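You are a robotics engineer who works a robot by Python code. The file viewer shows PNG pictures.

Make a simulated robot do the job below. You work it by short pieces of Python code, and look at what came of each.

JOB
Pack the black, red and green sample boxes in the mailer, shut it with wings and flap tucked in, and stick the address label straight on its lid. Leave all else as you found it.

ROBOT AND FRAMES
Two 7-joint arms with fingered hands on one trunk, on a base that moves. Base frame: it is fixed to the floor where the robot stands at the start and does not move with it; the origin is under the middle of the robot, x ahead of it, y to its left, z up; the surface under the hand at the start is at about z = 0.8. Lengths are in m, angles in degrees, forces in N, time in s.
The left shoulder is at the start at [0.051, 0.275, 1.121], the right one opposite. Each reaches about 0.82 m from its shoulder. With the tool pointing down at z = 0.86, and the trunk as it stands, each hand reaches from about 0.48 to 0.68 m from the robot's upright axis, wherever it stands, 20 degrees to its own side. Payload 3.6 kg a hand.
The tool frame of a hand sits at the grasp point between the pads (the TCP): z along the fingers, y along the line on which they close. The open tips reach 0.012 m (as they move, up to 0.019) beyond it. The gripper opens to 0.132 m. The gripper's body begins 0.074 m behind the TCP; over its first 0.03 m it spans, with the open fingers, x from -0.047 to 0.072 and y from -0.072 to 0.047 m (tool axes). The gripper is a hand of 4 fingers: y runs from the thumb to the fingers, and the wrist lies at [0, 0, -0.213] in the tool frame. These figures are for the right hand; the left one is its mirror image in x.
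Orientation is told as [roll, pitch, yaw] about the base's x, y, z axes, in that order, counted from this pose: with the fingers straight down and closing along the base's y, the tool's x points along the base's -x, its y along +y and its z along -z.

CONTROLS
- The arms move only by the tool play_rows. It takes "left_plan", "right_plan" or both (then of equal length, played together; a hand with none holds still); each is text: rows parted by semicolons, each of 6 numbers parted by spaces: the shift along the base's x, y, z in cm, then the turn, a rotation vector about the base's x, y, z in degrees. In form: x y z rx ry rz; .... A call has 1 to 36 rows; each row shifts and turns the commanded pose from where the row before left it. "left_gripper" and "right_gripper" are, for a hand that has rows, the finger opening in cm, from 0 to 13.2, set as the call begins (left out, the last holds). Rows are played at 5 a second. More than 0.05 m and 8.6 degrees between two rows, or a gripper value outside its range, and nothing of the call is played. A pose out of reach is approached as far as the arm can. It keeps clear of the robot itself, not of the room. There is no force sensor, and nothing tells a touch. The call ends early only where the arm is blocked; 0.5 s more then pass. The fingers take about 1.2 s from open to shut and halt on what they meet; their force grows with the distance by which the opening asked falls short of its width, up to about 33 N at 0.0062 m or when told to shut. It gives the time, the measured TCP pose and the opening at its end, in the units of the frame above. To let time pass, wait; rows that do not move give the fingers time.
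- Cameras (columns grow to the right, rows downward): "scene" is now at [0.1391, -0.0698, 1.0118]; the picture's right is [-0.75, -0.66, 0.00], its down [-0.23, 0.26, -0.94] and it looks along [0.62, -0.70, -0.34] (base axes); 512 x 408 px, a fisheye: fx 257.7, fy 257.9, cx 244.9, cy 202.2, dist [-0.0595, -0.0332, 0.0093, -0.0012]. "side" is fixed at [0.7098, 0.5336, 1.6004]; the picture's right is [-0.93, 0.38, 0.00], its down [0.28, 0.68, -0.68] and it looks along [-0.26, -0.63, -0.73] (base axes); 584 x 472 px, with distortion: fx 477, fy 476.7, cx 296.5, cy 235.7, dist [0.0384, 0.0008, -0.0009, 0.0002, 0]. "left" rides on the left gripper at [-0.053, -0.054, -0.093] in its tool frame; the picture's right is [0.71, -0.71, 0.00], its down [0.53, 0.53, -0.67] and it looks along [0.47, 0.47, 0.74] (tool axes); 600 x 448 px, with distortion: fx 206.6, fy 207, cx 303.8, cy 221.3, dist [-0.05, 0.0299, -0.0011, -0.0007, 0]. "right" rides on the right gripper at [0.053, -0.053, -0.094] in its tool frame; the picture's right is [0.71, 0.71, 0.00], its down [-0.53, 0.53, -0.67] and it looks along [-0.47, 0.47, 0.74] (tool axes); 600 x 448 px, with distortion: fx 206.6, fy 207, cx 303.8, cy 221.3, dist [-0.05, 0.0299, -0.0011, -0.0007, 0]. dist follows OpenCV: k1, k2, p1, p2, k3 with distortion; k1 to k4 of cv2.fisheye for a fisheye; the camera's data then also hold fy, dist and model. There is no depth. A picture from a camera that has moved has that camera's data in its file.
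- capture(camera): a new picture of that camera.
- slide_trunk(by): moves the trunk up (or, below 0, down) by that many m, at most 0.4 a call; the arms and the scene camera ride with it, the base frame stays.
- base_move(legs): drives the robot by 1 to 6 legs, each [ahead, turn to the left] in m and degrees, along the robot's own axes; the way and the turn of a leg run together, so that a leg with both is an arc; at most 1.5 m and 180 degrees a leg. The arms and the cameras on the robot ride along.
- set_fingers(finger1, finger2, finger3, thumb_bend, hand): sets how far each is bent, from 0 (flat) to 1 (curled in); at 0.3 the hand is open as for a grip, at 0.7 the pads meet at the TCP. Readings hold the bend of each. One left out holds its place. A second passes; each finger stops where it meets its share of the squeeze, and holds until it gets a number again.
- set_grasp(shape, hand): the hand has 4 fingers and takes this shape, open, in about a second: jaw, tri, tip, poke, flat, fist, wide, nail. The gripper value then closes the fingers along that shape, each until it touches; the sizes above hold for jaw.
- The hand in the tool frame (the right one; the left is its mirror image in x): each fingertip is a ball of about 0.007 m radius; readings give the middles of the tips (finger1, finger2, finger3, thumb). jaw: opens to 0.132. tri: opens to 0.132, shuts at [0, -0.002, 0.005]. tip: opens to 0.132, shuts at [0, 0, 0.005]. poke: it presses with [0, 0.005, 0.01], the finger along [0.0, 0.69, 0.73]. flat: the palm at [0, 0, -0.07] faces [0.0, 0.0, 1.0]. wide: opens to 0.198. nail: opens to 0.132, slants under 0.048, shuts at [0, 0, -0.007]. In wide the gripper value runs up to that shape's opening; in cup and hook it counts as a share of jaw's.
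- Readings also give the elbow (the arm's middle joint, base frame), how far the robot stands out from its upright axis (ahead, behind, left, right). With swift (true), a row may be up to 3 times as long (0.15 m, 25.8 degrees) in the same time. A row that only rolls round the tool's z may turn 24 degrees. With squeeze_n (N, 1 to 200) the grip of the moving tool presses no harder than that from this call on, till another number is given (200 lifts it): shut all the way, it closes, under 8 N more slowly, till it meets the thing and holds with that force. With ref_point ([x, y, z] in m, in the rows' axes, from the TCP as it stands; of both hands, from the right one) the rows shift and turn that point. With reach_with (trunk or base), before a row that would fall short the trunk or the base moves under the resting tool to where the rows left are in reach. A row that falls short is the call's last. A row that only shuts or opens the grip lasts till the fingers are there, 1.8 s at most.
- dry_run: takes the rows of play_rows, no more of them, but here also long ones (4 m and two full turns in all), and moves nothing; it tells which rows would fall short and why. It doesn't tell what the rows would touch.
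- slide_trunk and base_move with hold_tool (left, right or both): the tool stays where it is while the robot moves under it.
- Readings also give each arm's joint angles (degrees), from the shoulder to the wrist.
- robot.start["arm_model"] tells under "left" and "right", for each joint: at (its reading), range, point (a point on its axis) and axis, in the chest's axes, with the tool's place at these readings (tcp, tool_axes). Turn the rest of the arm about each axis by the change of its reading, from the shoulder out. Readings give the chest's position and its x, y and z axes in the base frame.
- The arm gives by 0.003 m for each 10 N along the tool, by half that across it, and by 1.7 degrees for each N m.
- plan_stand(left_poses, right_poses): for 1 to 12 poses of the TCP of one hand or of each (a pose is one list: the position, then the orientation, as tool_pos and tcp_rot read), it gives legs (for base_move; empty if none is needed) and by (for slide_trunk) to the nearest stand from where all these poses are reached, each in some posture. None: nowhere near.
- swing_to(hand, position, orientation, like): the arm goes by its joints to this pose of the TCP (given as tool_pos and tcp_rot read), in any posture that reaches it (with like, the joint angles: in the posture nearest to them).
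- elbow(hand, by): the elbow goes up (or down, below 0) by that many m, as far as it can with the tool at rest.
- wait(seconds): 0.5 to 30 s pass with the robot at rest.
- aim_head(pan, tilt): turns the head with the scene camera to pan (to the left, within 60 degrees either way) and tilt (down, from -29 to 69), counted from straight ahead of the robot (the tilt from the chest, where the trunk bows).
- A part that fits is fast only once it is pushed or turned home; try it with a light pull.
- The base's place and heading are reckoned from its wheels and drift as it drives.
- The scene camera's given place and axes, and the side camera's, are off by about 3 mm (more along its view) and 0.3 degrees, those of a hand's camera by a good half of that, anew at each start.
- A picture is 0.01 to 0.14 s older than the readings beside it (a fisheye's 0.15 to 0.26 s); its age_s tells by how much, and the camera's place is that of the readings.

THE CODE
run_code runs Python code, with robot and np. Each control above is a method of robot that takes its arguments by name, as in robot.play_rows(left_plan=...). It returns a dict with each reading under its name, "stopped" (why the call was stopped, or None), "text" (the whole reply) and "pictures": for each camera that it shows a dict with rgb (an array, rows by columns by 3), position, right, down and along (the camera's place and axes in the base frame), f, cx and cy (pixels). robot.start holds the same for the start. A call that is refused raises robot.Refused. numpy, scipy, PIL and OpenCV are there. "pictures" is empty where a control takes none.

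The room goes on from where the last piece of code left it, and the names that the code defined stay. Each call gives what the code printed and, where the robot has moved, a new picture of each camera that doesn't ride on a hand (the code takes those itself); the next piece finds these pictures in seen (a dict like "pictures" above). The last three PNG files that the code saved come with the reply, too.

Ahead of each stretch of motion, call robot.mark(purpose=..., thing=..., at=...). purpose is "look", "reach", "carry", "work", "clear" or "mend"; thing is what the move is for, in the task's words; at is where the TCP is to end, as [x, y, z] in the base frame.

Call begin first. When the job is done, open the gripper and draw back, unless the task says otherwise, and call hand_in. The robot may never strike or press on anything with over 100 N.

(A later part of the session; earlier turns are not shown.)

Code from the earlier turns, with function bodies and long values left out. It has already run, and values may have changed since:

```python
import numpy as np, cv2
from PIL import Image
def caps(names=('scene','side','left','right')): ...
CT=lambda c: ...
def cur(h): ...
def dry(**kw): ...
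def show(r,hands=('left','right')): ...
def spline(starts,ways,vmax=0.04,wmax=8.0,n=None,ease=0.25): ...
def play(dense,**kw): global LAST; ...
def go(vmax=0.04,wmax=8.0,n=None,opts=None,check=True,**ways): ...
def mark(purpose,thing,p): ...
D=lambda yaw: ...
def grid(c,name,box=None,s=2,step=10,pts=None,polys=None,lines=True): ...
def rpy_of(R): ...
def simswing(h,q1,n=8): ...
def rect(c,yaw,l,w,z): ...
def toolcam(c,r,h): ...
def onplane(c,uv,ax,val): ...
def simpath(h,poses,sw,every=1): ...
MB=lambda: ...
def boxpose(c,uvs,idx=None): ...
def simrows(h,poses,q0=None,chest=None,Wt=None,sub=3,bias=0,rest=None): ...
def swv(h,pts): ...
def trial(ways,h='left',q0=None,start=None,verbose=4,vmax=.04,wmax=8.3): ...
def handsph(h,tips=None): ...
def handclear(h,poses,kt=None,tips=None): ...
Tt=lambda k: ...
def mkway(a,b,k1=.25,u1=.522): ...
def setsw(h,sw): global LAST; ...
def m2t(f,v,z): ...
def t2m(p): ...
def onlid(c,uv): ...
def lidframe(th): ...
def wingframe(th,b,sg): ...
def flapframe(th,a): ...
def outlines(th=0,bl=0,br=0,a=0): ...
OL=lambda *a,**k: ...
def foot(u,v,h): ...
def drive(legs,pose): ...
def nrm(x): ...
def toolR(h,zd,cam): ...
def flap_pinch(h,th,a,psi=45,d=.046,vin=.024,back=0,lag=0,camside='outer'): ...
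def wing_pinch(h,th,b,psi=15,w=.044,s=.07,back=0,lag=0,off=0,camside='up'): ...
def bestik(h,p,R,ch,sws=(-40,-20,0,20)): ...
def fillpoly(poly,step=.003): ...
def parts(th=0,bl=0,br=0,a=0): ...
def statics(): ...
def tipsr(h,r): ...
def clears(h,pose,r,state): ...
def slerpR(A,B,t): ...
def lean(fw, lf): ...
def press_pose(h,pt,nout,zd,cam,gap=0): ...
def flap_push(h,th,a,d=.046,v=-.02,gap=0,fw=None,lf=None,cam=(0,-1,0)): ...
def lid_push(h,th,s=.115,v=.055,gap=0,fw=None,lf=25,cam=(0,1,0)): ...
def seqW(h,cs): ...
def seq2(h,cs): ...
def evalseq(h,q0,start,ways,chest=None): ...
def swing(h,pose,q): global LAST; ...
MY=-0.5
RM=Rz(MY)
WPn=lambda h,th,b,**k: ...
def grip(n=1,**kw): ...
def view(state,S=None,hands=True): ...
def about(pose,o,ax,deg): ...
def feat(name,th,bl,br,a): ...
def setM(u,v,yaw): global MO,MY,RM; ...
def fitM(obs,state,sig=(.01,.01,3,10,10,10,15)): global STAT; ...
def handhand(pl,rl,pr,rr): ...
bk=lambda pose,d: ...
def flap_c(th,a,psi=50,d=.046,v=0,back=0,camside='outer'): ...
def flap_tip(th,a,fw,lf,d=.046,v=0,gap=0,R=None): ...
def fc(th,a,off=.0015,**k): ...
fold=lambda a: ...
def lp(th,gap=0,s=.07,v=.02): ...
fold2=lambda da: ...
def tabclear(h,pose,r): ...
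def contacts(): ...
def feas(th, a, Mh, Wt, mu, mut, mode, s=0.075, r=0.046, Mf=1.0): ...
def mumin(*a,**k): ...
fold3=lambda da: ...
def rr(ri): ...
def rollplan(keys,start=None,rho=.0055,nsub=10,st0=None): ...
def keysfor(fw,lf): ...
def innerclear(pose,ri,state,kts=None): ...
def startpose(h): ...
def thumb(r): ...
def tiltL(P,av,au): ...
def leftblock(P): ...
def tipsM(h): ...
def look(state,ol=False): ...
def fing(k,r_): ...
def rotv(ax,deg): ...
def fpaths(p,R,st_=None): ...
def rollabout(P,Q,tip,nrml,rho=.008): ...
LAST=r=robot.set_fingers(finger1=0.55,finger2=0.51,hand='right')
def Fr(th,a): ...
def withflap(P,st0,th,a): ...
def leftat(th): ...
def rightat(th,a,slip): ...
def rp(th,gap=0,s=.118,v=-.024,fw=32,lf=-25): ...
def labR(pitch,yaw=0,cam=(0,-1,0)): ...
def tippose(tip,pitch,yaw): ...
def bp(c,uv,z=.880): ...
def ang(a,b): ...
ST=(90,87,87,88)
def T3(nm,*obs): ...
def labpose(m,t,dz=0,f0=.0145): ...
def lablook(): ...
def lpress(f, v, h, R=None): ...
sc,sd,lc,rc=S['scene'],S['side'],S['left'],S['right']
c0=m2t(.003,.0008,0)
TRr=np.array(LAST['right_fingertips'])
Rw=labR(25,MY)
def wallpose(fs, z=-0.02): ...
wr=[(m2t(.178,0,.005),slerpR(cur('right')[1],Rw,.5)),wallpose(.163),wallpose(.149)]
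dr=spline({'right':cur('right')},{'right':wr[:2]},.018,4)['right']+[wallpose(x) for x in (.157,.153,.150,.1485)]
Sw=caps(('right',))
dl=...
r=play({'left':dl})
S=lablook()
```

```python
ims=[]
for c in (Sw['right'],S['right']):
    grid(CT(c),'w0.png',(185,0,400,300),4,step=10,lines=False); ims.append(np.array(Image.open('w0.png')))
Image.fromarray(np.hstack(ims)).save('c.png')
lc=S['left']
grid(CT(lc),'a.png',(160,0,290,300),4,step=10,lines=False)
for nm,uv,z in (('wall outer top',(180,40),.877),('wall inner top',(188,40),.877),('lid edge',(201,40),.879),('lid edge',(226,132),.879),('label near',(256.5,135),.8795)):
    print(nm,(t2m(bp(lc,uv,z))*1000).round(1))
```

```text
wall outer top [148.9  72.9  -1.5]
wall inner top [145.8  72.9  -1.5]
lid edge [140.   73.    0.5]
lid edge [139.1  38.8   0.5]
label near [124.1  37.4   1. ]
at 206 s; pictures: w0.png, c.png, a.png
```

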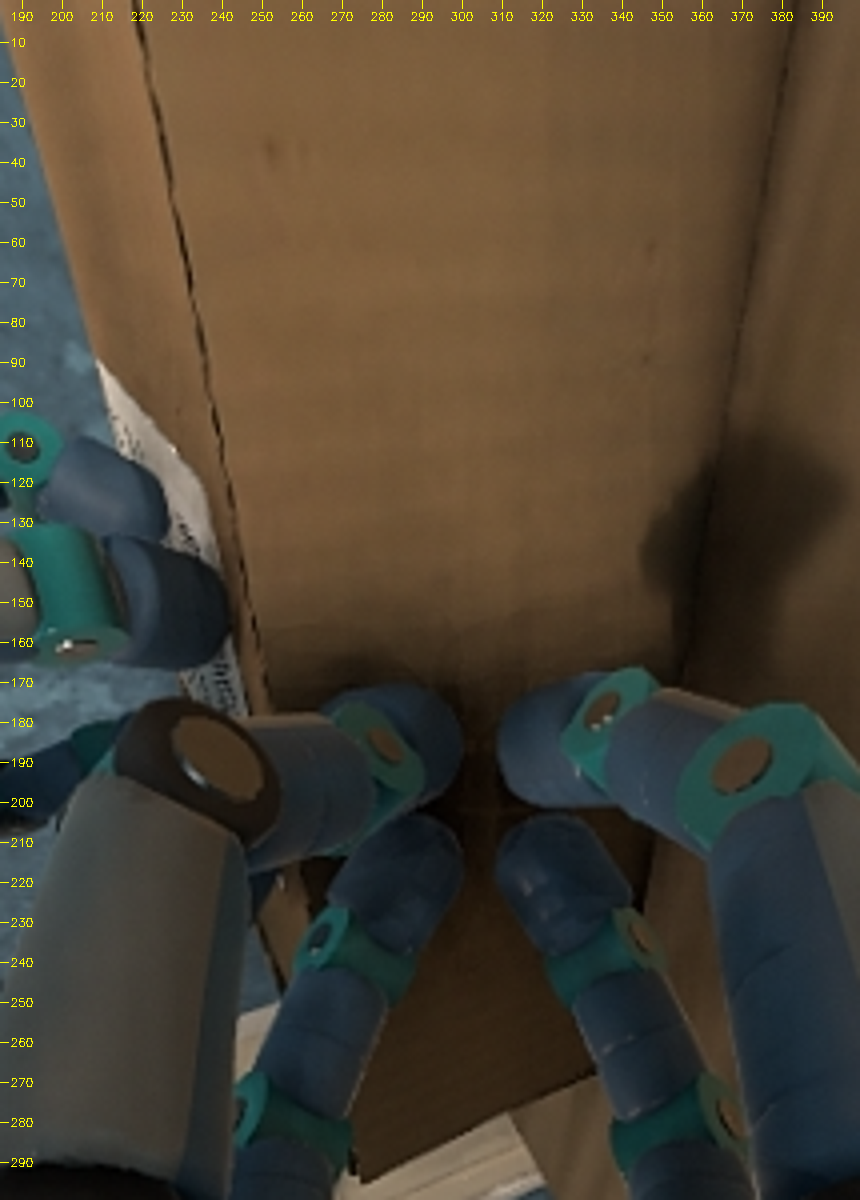

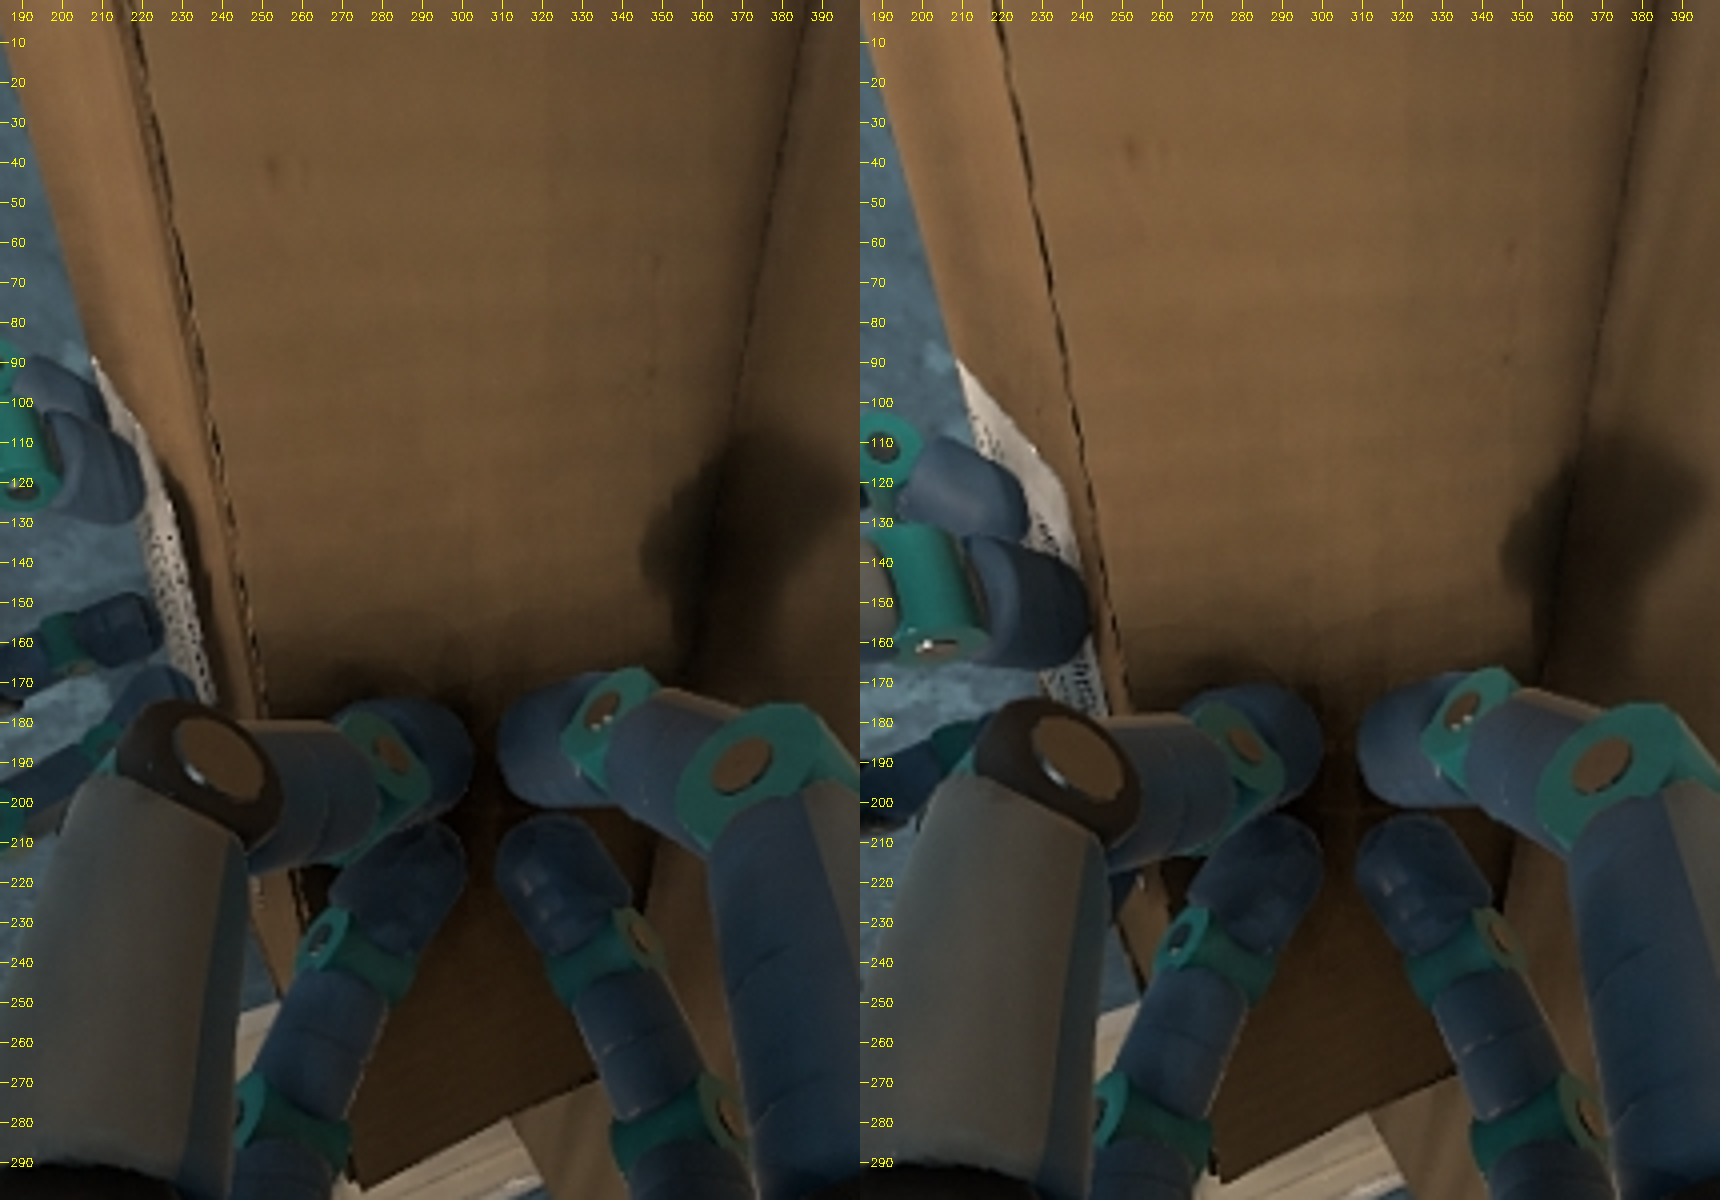

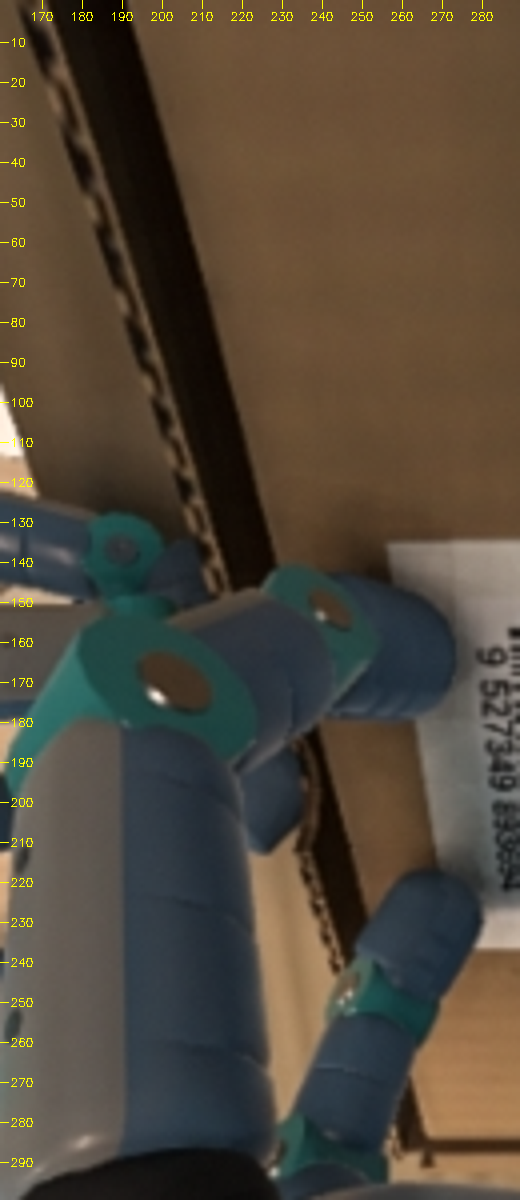

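```python
PLf,PR=cur('left'),cur('right')
wl=[(PLf[0]+[0,0,.025],PLf[1]),(m2t(.105,.035,.065),PLf[1])]
wr=[(PR[0]-RM[:,0]*.012,PR[1]),(PR[0]-RM[:,0]*.028,PR[1])]
mark('clear','address label',wl[-1][0])
r=go(left=wl,right=wr,vmax=.018); show(r)
S=lablook()
grid(CT(S['right']),'b.png',(185,0,345,260),5,step=10,lines=False)
```

```text
t 207.3 stopped None base [0.2103, 0.2754, -25.1] chest [0.2094, 0.2764, 1.3502]
left uvz [0.5141 0.3522 0.9466] err [0.7 0.6 3.1] z-axis [-0. -0. -1.] y-axis [-0.65 -0.76  0.  ] gap 0.0499 bend [0.55, 0.55, 0.55, 0.55] 
   q [68.3, 21.3, -86.1, 84.1, 71.3, -72.9, -46.7] elbow [0.456  0.6209 1.2536]
right uvz [0.4292 0.3109 0.8514] err [ 0.3  0.7 -1. ] z-axis [ 0.9   0.07 -0.43] y-axis [-0.36  0.68 -0.64] gap 0.0134 bend [0.66, 0.66, 0.66, 0.66] 
   q [-16.0, -4.8, -47.3, 81.4, -82.6, -34.0, -54.2] elbow [0.0342 0.1199 1.0507]
at 207 s; pictures: scene, side, a.png, c.png, b.png
```

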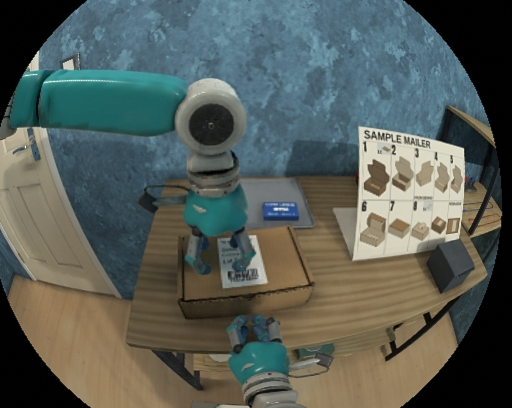

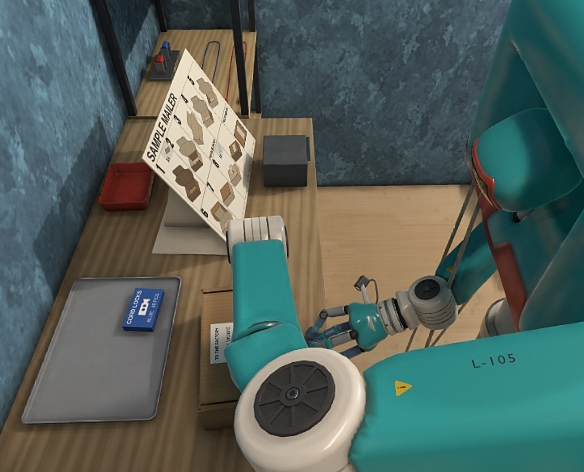

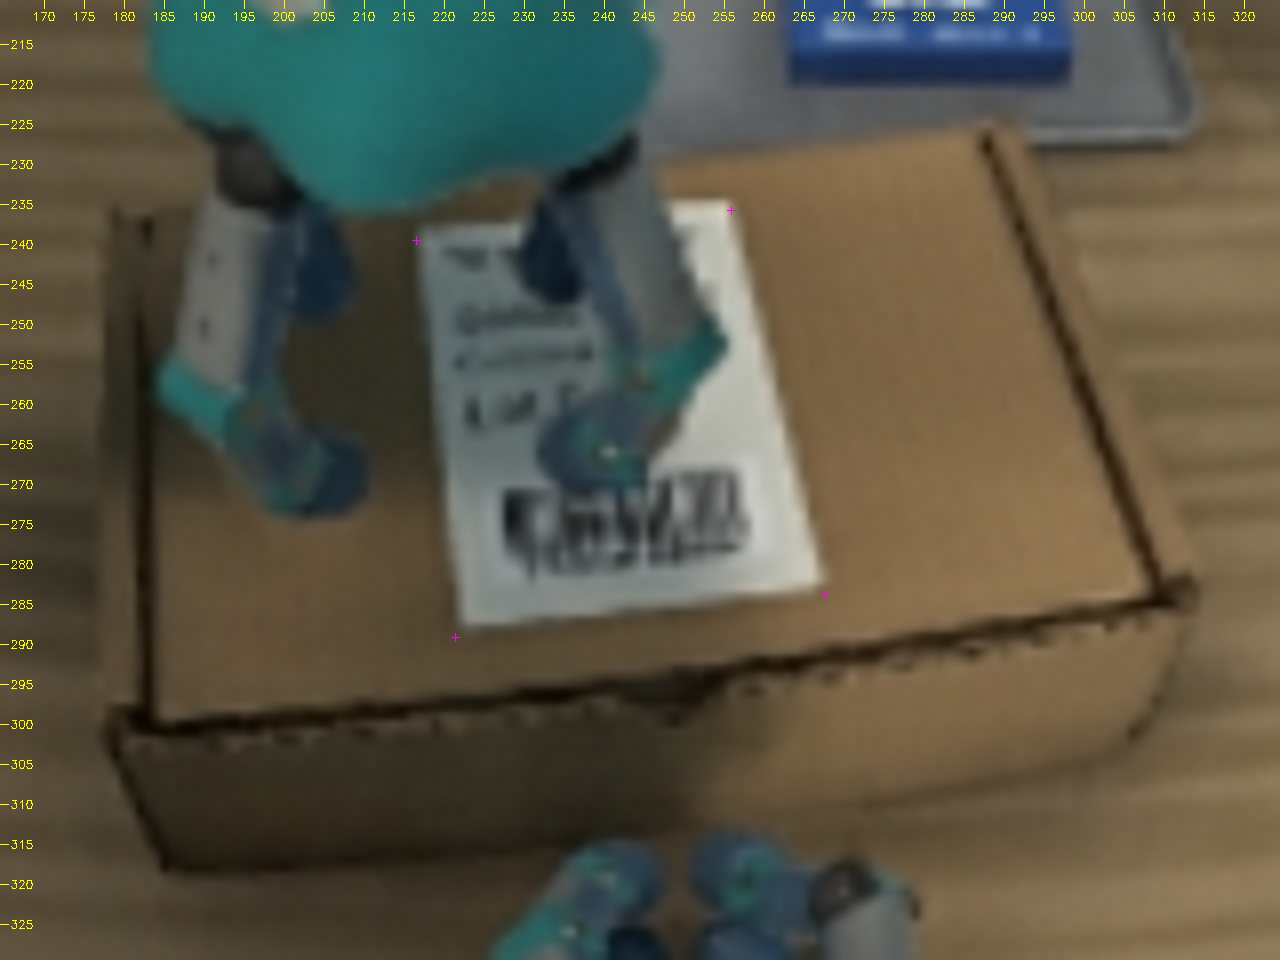

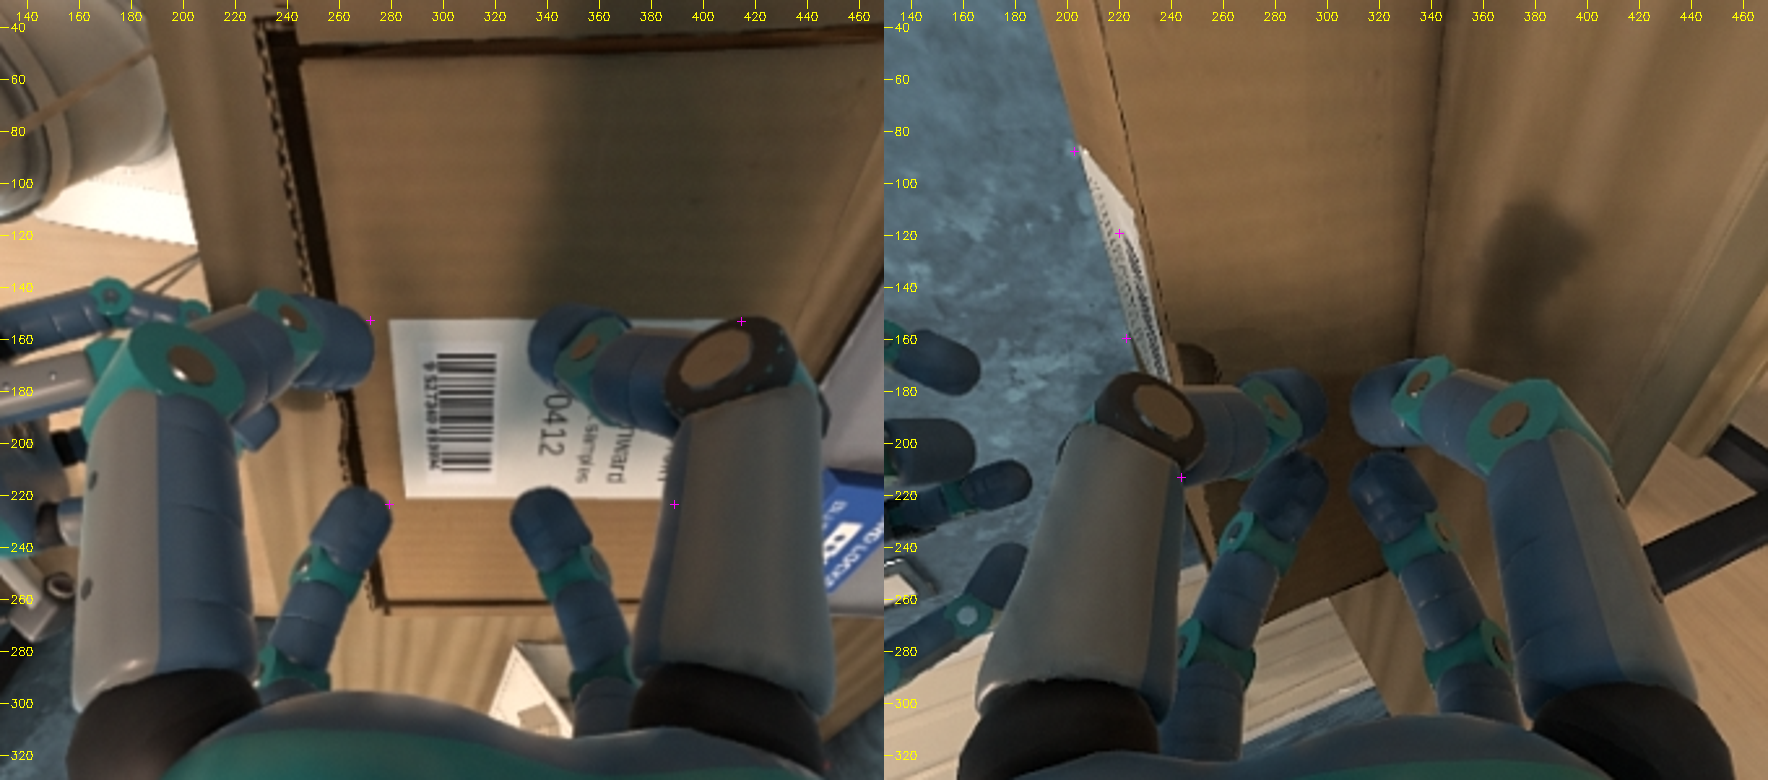

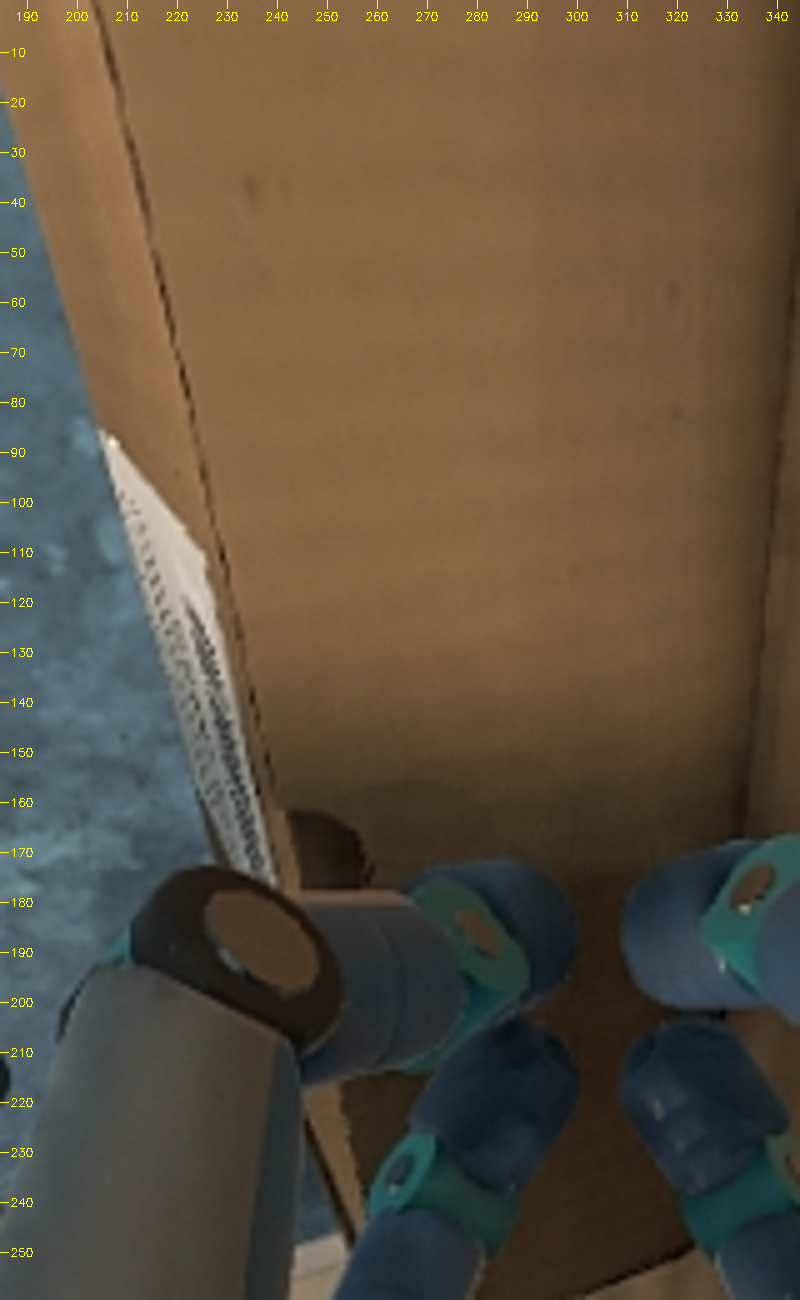

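```python
import inspect
for h in ('left','right'):
    p,R = cur(h)
    print(h, np.round(p,4)); print(np.round(R,3))
```

```text
left [0.5134 0.3516 0.9435]
[[ 0.758 -0.652  0.   ]
 [-0.652 -0.758  0.   ]
 [ 0.     0.    -1.   ]]
right [0.4289 0.3102 0.8524]
[[-0.245 -0.351  0.904]
 [-0.728  0.683  0.068]
 [-0.641 -0.641 -0.423]]
at 207 s; pictures: none, as the robot has not moved
```

```python
S=caps()
Image.fromarray(S['side']['rgb']).resize((1168,944)).save('a.png')
Image.fromarray(S['scene']['rgb']).resize((1024,816)).save('b.png')
pl,Rl=cur('left'); pr,Rr=cur('right')
from scipy.spatial.transform import Rotation as Rot
Rr2=Rot.from_rotvec([0,np.radians(15),0]).as_matrix()@Rr
Rr1=Rot.from_rotvec([0,np.radians(5),0]).as_matrix()@Rr
WL=[(np.array([0.50,0.42,0.985]),Rl),(np.array([0.47,0.52,1.02]),Rl)]
WR=[(np.array([0.395,0.265,0.905]),Rr1),(np.array([0.38,0.13,0.97]),Rr2)]
d=spline({h:cur(h) for h in ('left','right')},dict(left=WL,right=WR),0.035,8.0,None)
print({h:len(d[h]) for h in d}); print(np.round(d['right'],2) if not isinstance(d['right'][0],str) else d['right'])
print(dry(**{h:d[h][:36] for h in d}))
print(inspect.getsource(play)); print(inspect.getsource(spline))
```

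```text
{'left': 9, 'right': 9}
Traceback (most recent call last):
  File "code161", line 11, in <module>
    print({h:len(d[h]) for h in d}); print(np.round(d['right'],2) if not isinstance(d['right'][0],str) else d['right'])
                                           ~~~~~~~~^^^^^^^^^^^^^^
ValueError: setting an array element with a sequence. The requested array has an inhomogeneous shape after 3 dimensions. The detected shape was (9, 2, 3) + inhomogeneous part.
at 207 s; pictures: a.png, b.png
```

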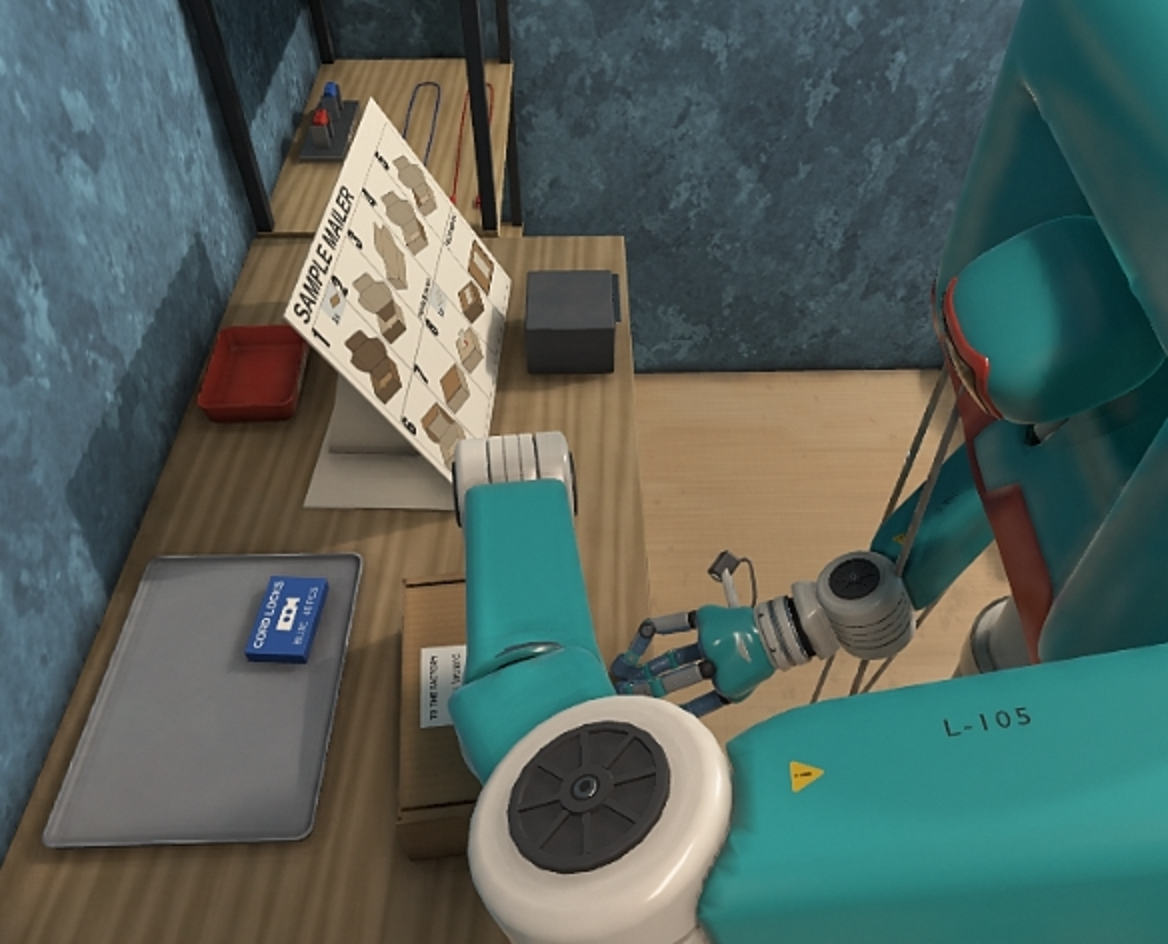

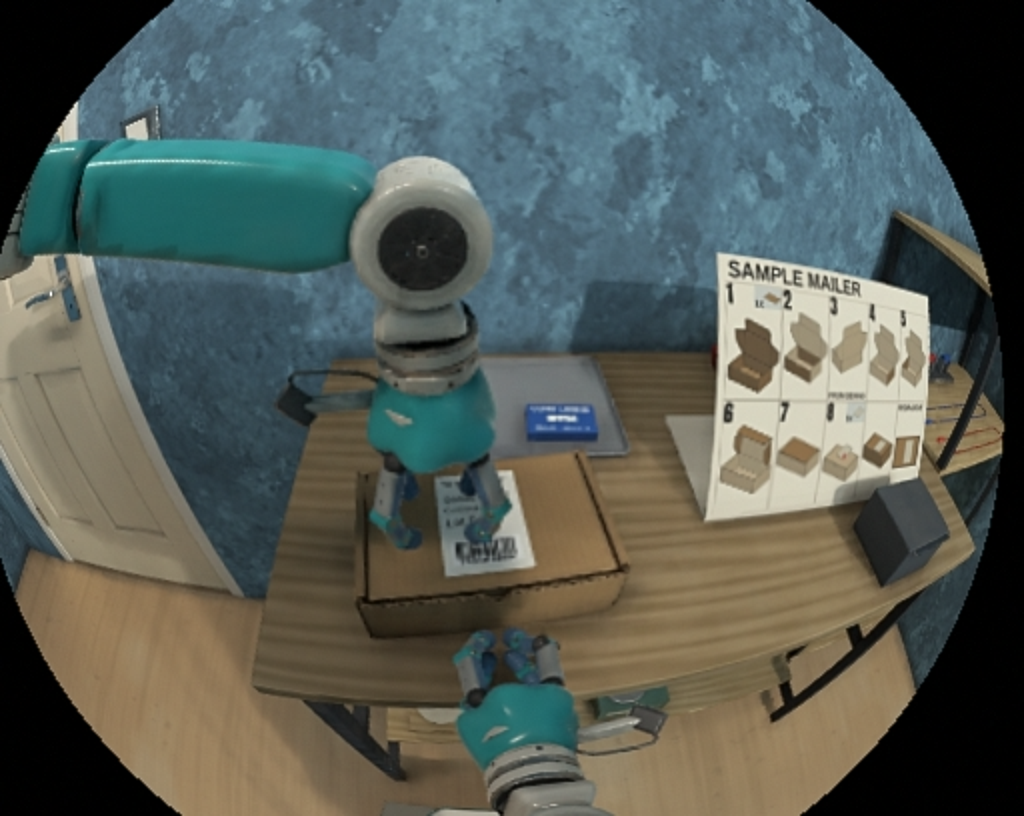

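```python
print(dry(**{h:d[h][:36] for h in d}))
for h in d: print(h,[np.round(p,3).tolist() for p,R in d[h]])
```

```text
every row is in reach
left [[0.512, 0.359, 0.949], [0.508, 0.381, 0.963], [0.503, 0.408, 0.979], [0.497, 0.434, 0.991], [0.49, 0.457, 1.001], [0.484, 0.48, 1.01], [0.477, 0.501, 1.017], [0.472, 0.515, 1.019], [0.47, 0.52, 1.02]]
right [[0.425, 0.306, 0.858], [0.412, 0.294, 0.876], [0.399, 0.275, 0.897], [0.392, 0.252, 0.914], [0.387, 0.227, 0.931], [0.383, 0.198, 0.946], [0.381, 0.165, 0.959], [0.38, 0.139, 0.968], [0.38, 0.13, 0.97]]
at 207 s; pictures: scene, side
```

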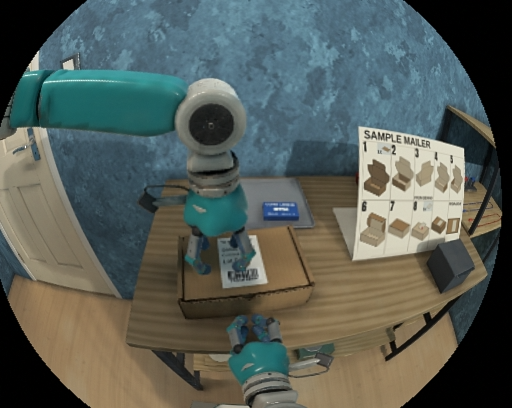

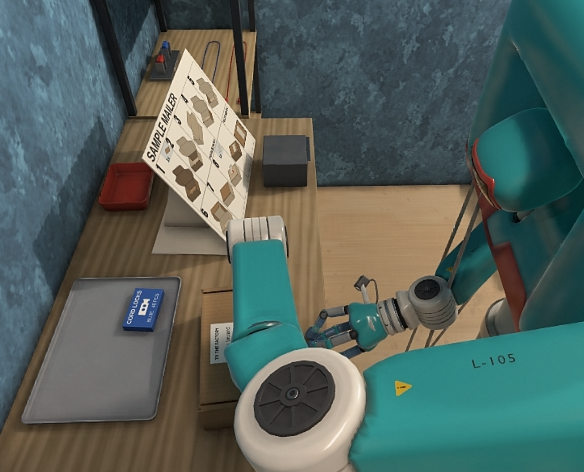

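```python
mark('clear','mailer with address label',WL[-1][0])
r=play(d,left_gripper=10,right_gripper=10)
show(r)
S=caps()
Image.fromarray(S['scene']['rgb']).crop((150,160,350,340)).resize((1200,1080),Image.LANCZOS).save('a.png')
Image.fromarray(S['side']['rgb']).resize((1168,944),Image.LANCZOS).save('b.png')
Image.fromarray(np.hstack([S['left']['rgb'],S['right']['rgb']])).resize((1800,672),Image.LANCZOS).save('c.png')
```

```text
t 209.6 stopped None base [0.2103, 0.2754, -25.1] chest [0.2082, 0.2751, 1.3516]
left uvz [0.4685 0.5203 1.0205] err [-1.5  0.3  0.5] z-axis [ 0.  0. -1.] y-axis [-0.65 -0.76  0.  ] gap 0.0988 bend [0.4, 0.4, 0.4, 0.41] 
   q [67.2, 56.2, -84.9, 121.3, 72.5, -74.1, -44.4] elbow [0.4268 0.7904 1.319 ]
right uvz [0.3818 0.1309 0.9683] err [ 1.8  0.9 -1.7] z-axis [ 0.77  0.07 -0.64] y-axis [-0.51  0.68 -0.53] gap 0.0986 bend [0.4, 0.4, 0.4, 0.4] 
   q [-22.6, 25.9, -37.7, 134.8, -19.3, -57.3, -99.8] elbow [-0.0207 -0.0423  1.08  ]
at 210 s; pictures: scene, side, a.png, b.png, c.png
```

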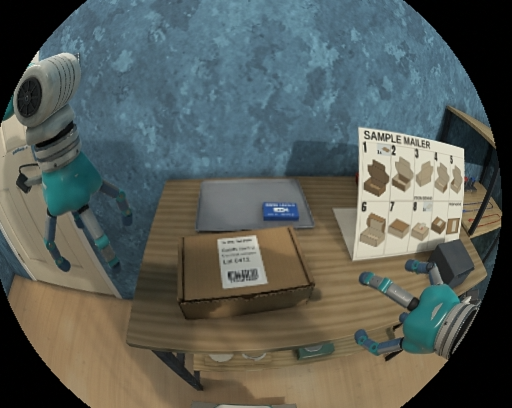

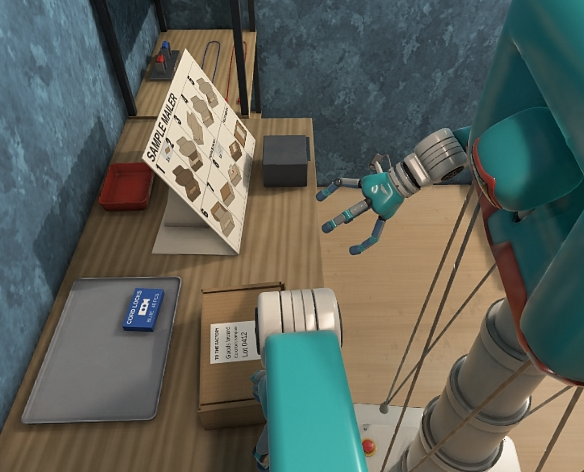

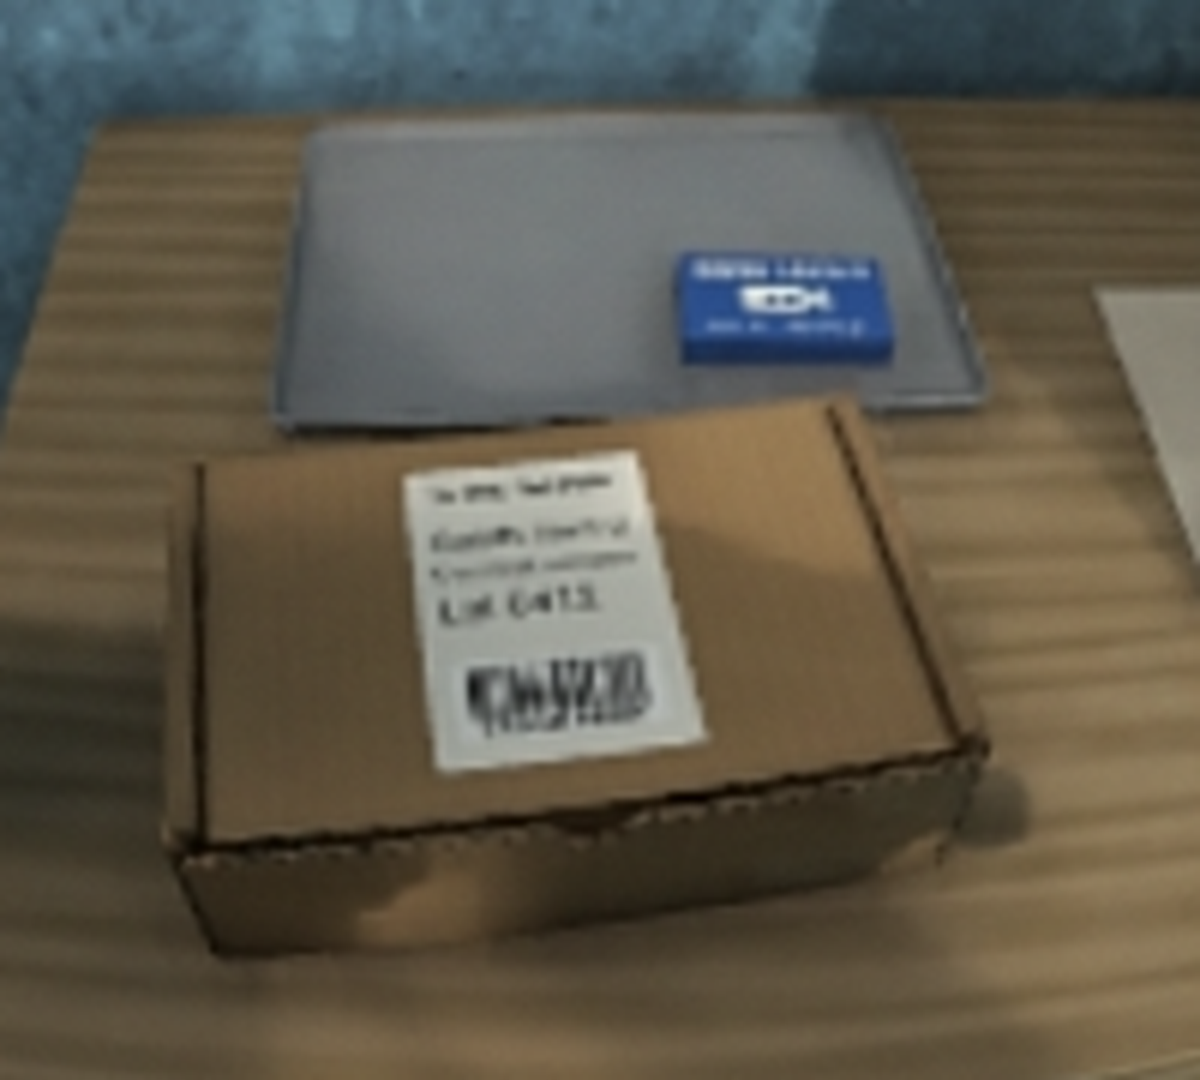

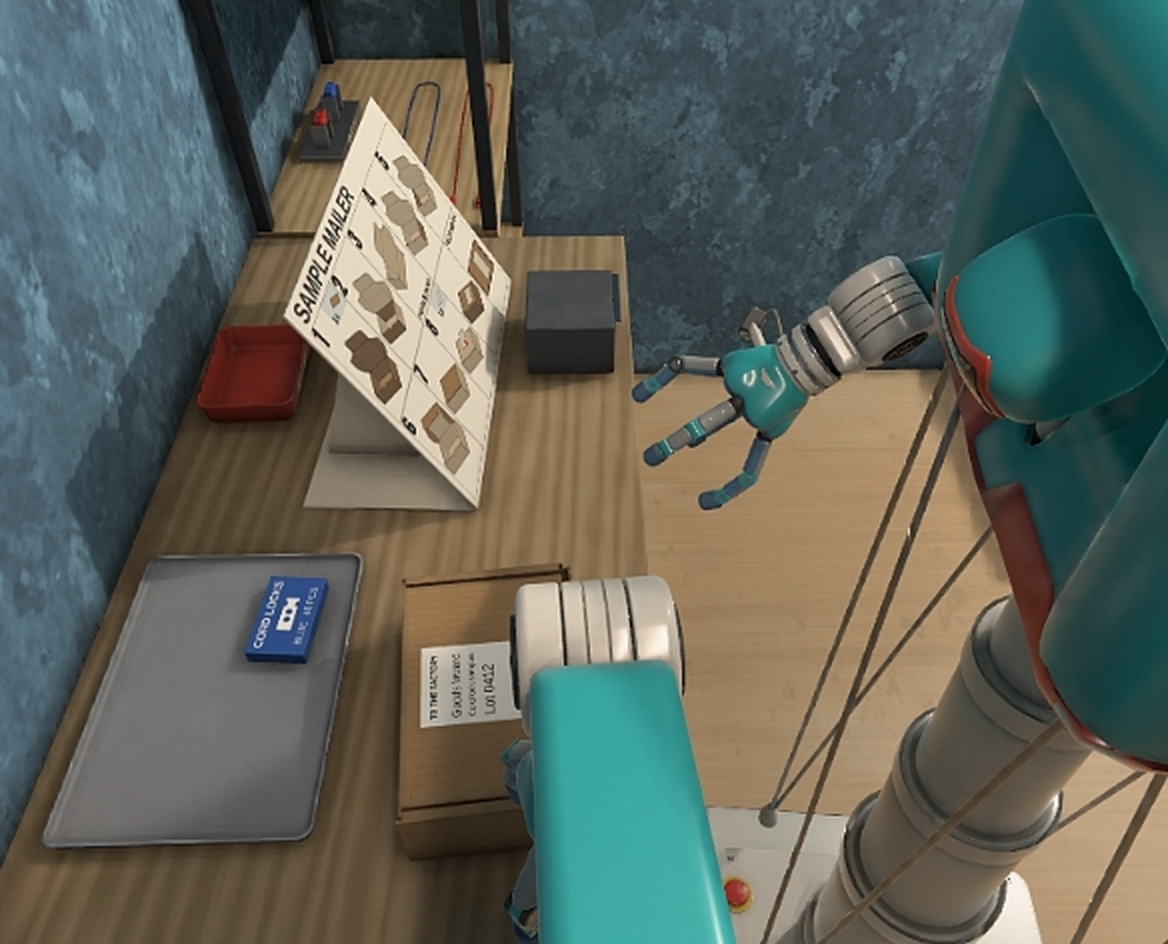

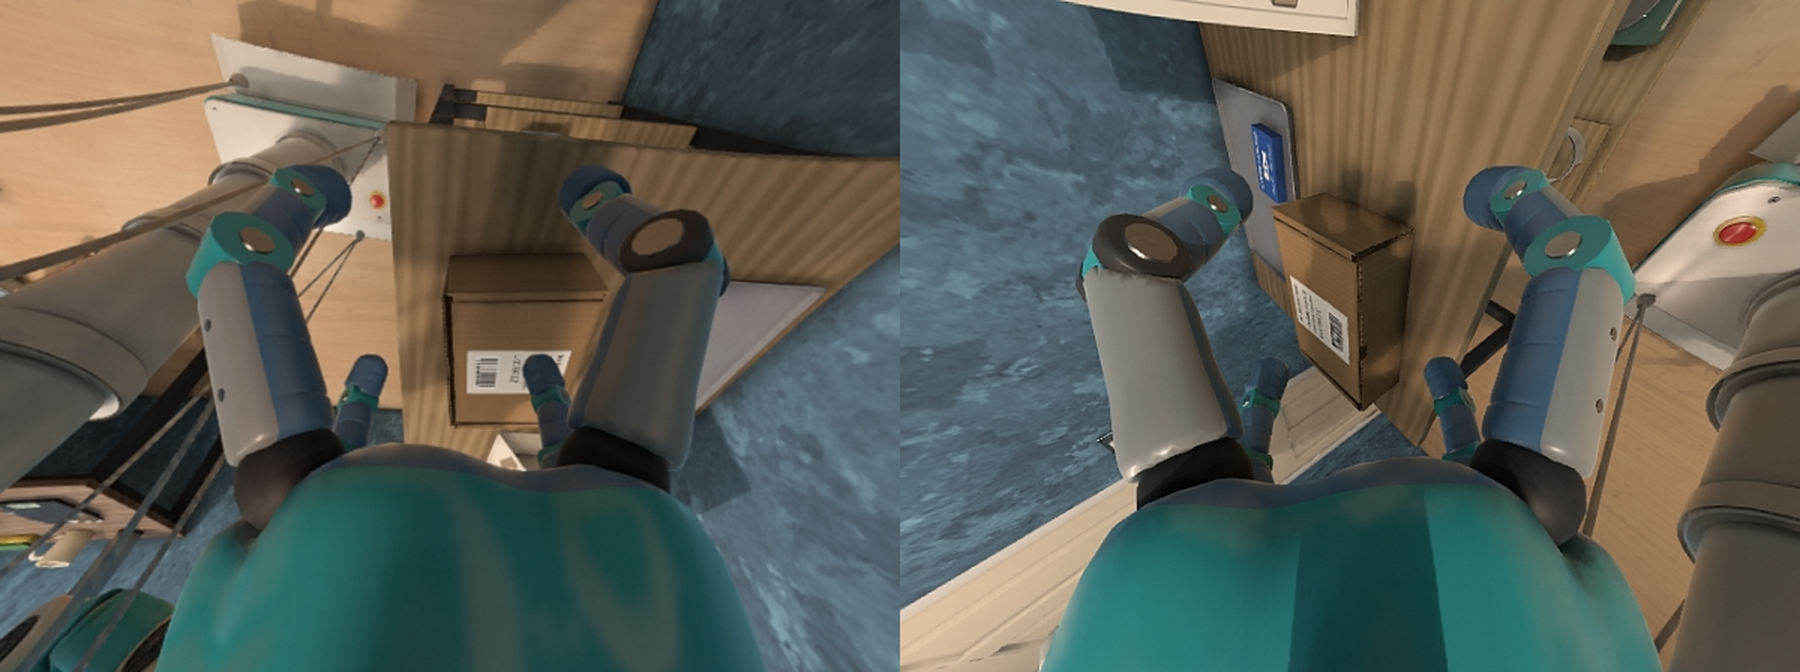

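```python
Image.fromarray(S['left']['rgb']).crop((280,155,420,300)).resize((1120,1160),Image.LANCZOS).save('a.png')
Image.fromarray(S['right']['rgb']).crop((230,115,360,285)).resize((910,1190),Image.LANCZOS).save('b.png')
```

```text
at 210 s; pictures: a.png, b.png
```

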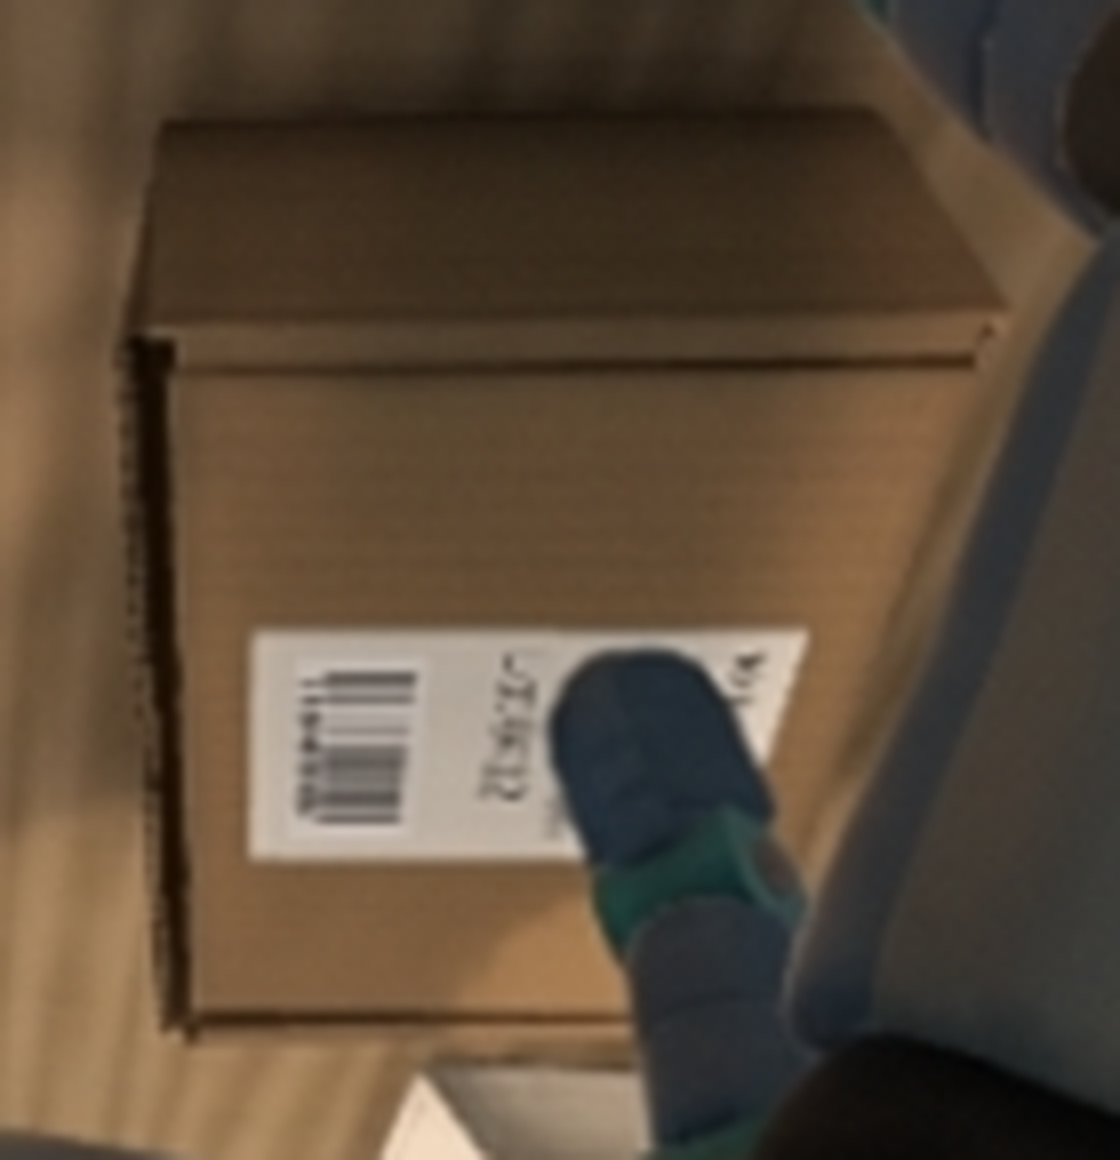

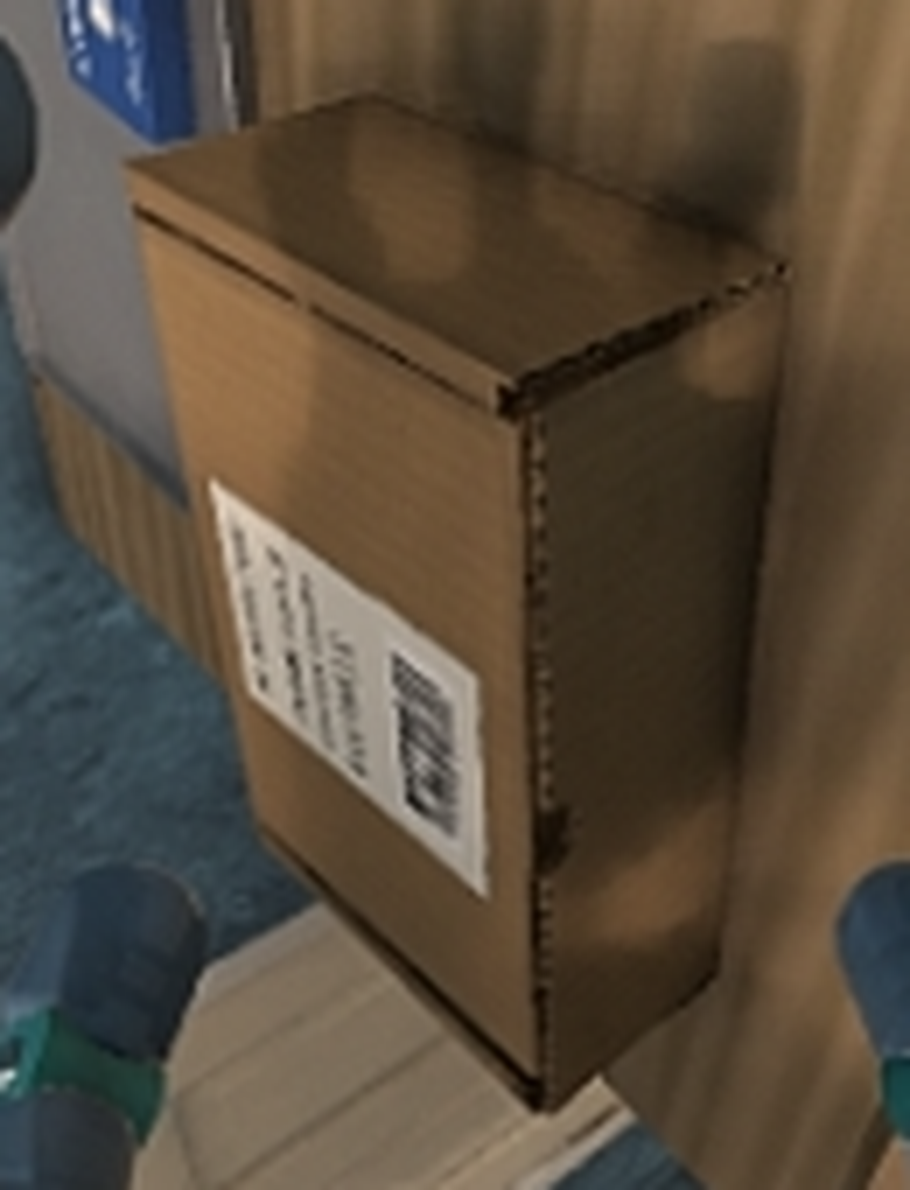

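Request:
hand_in()

```text
Handed in.
```

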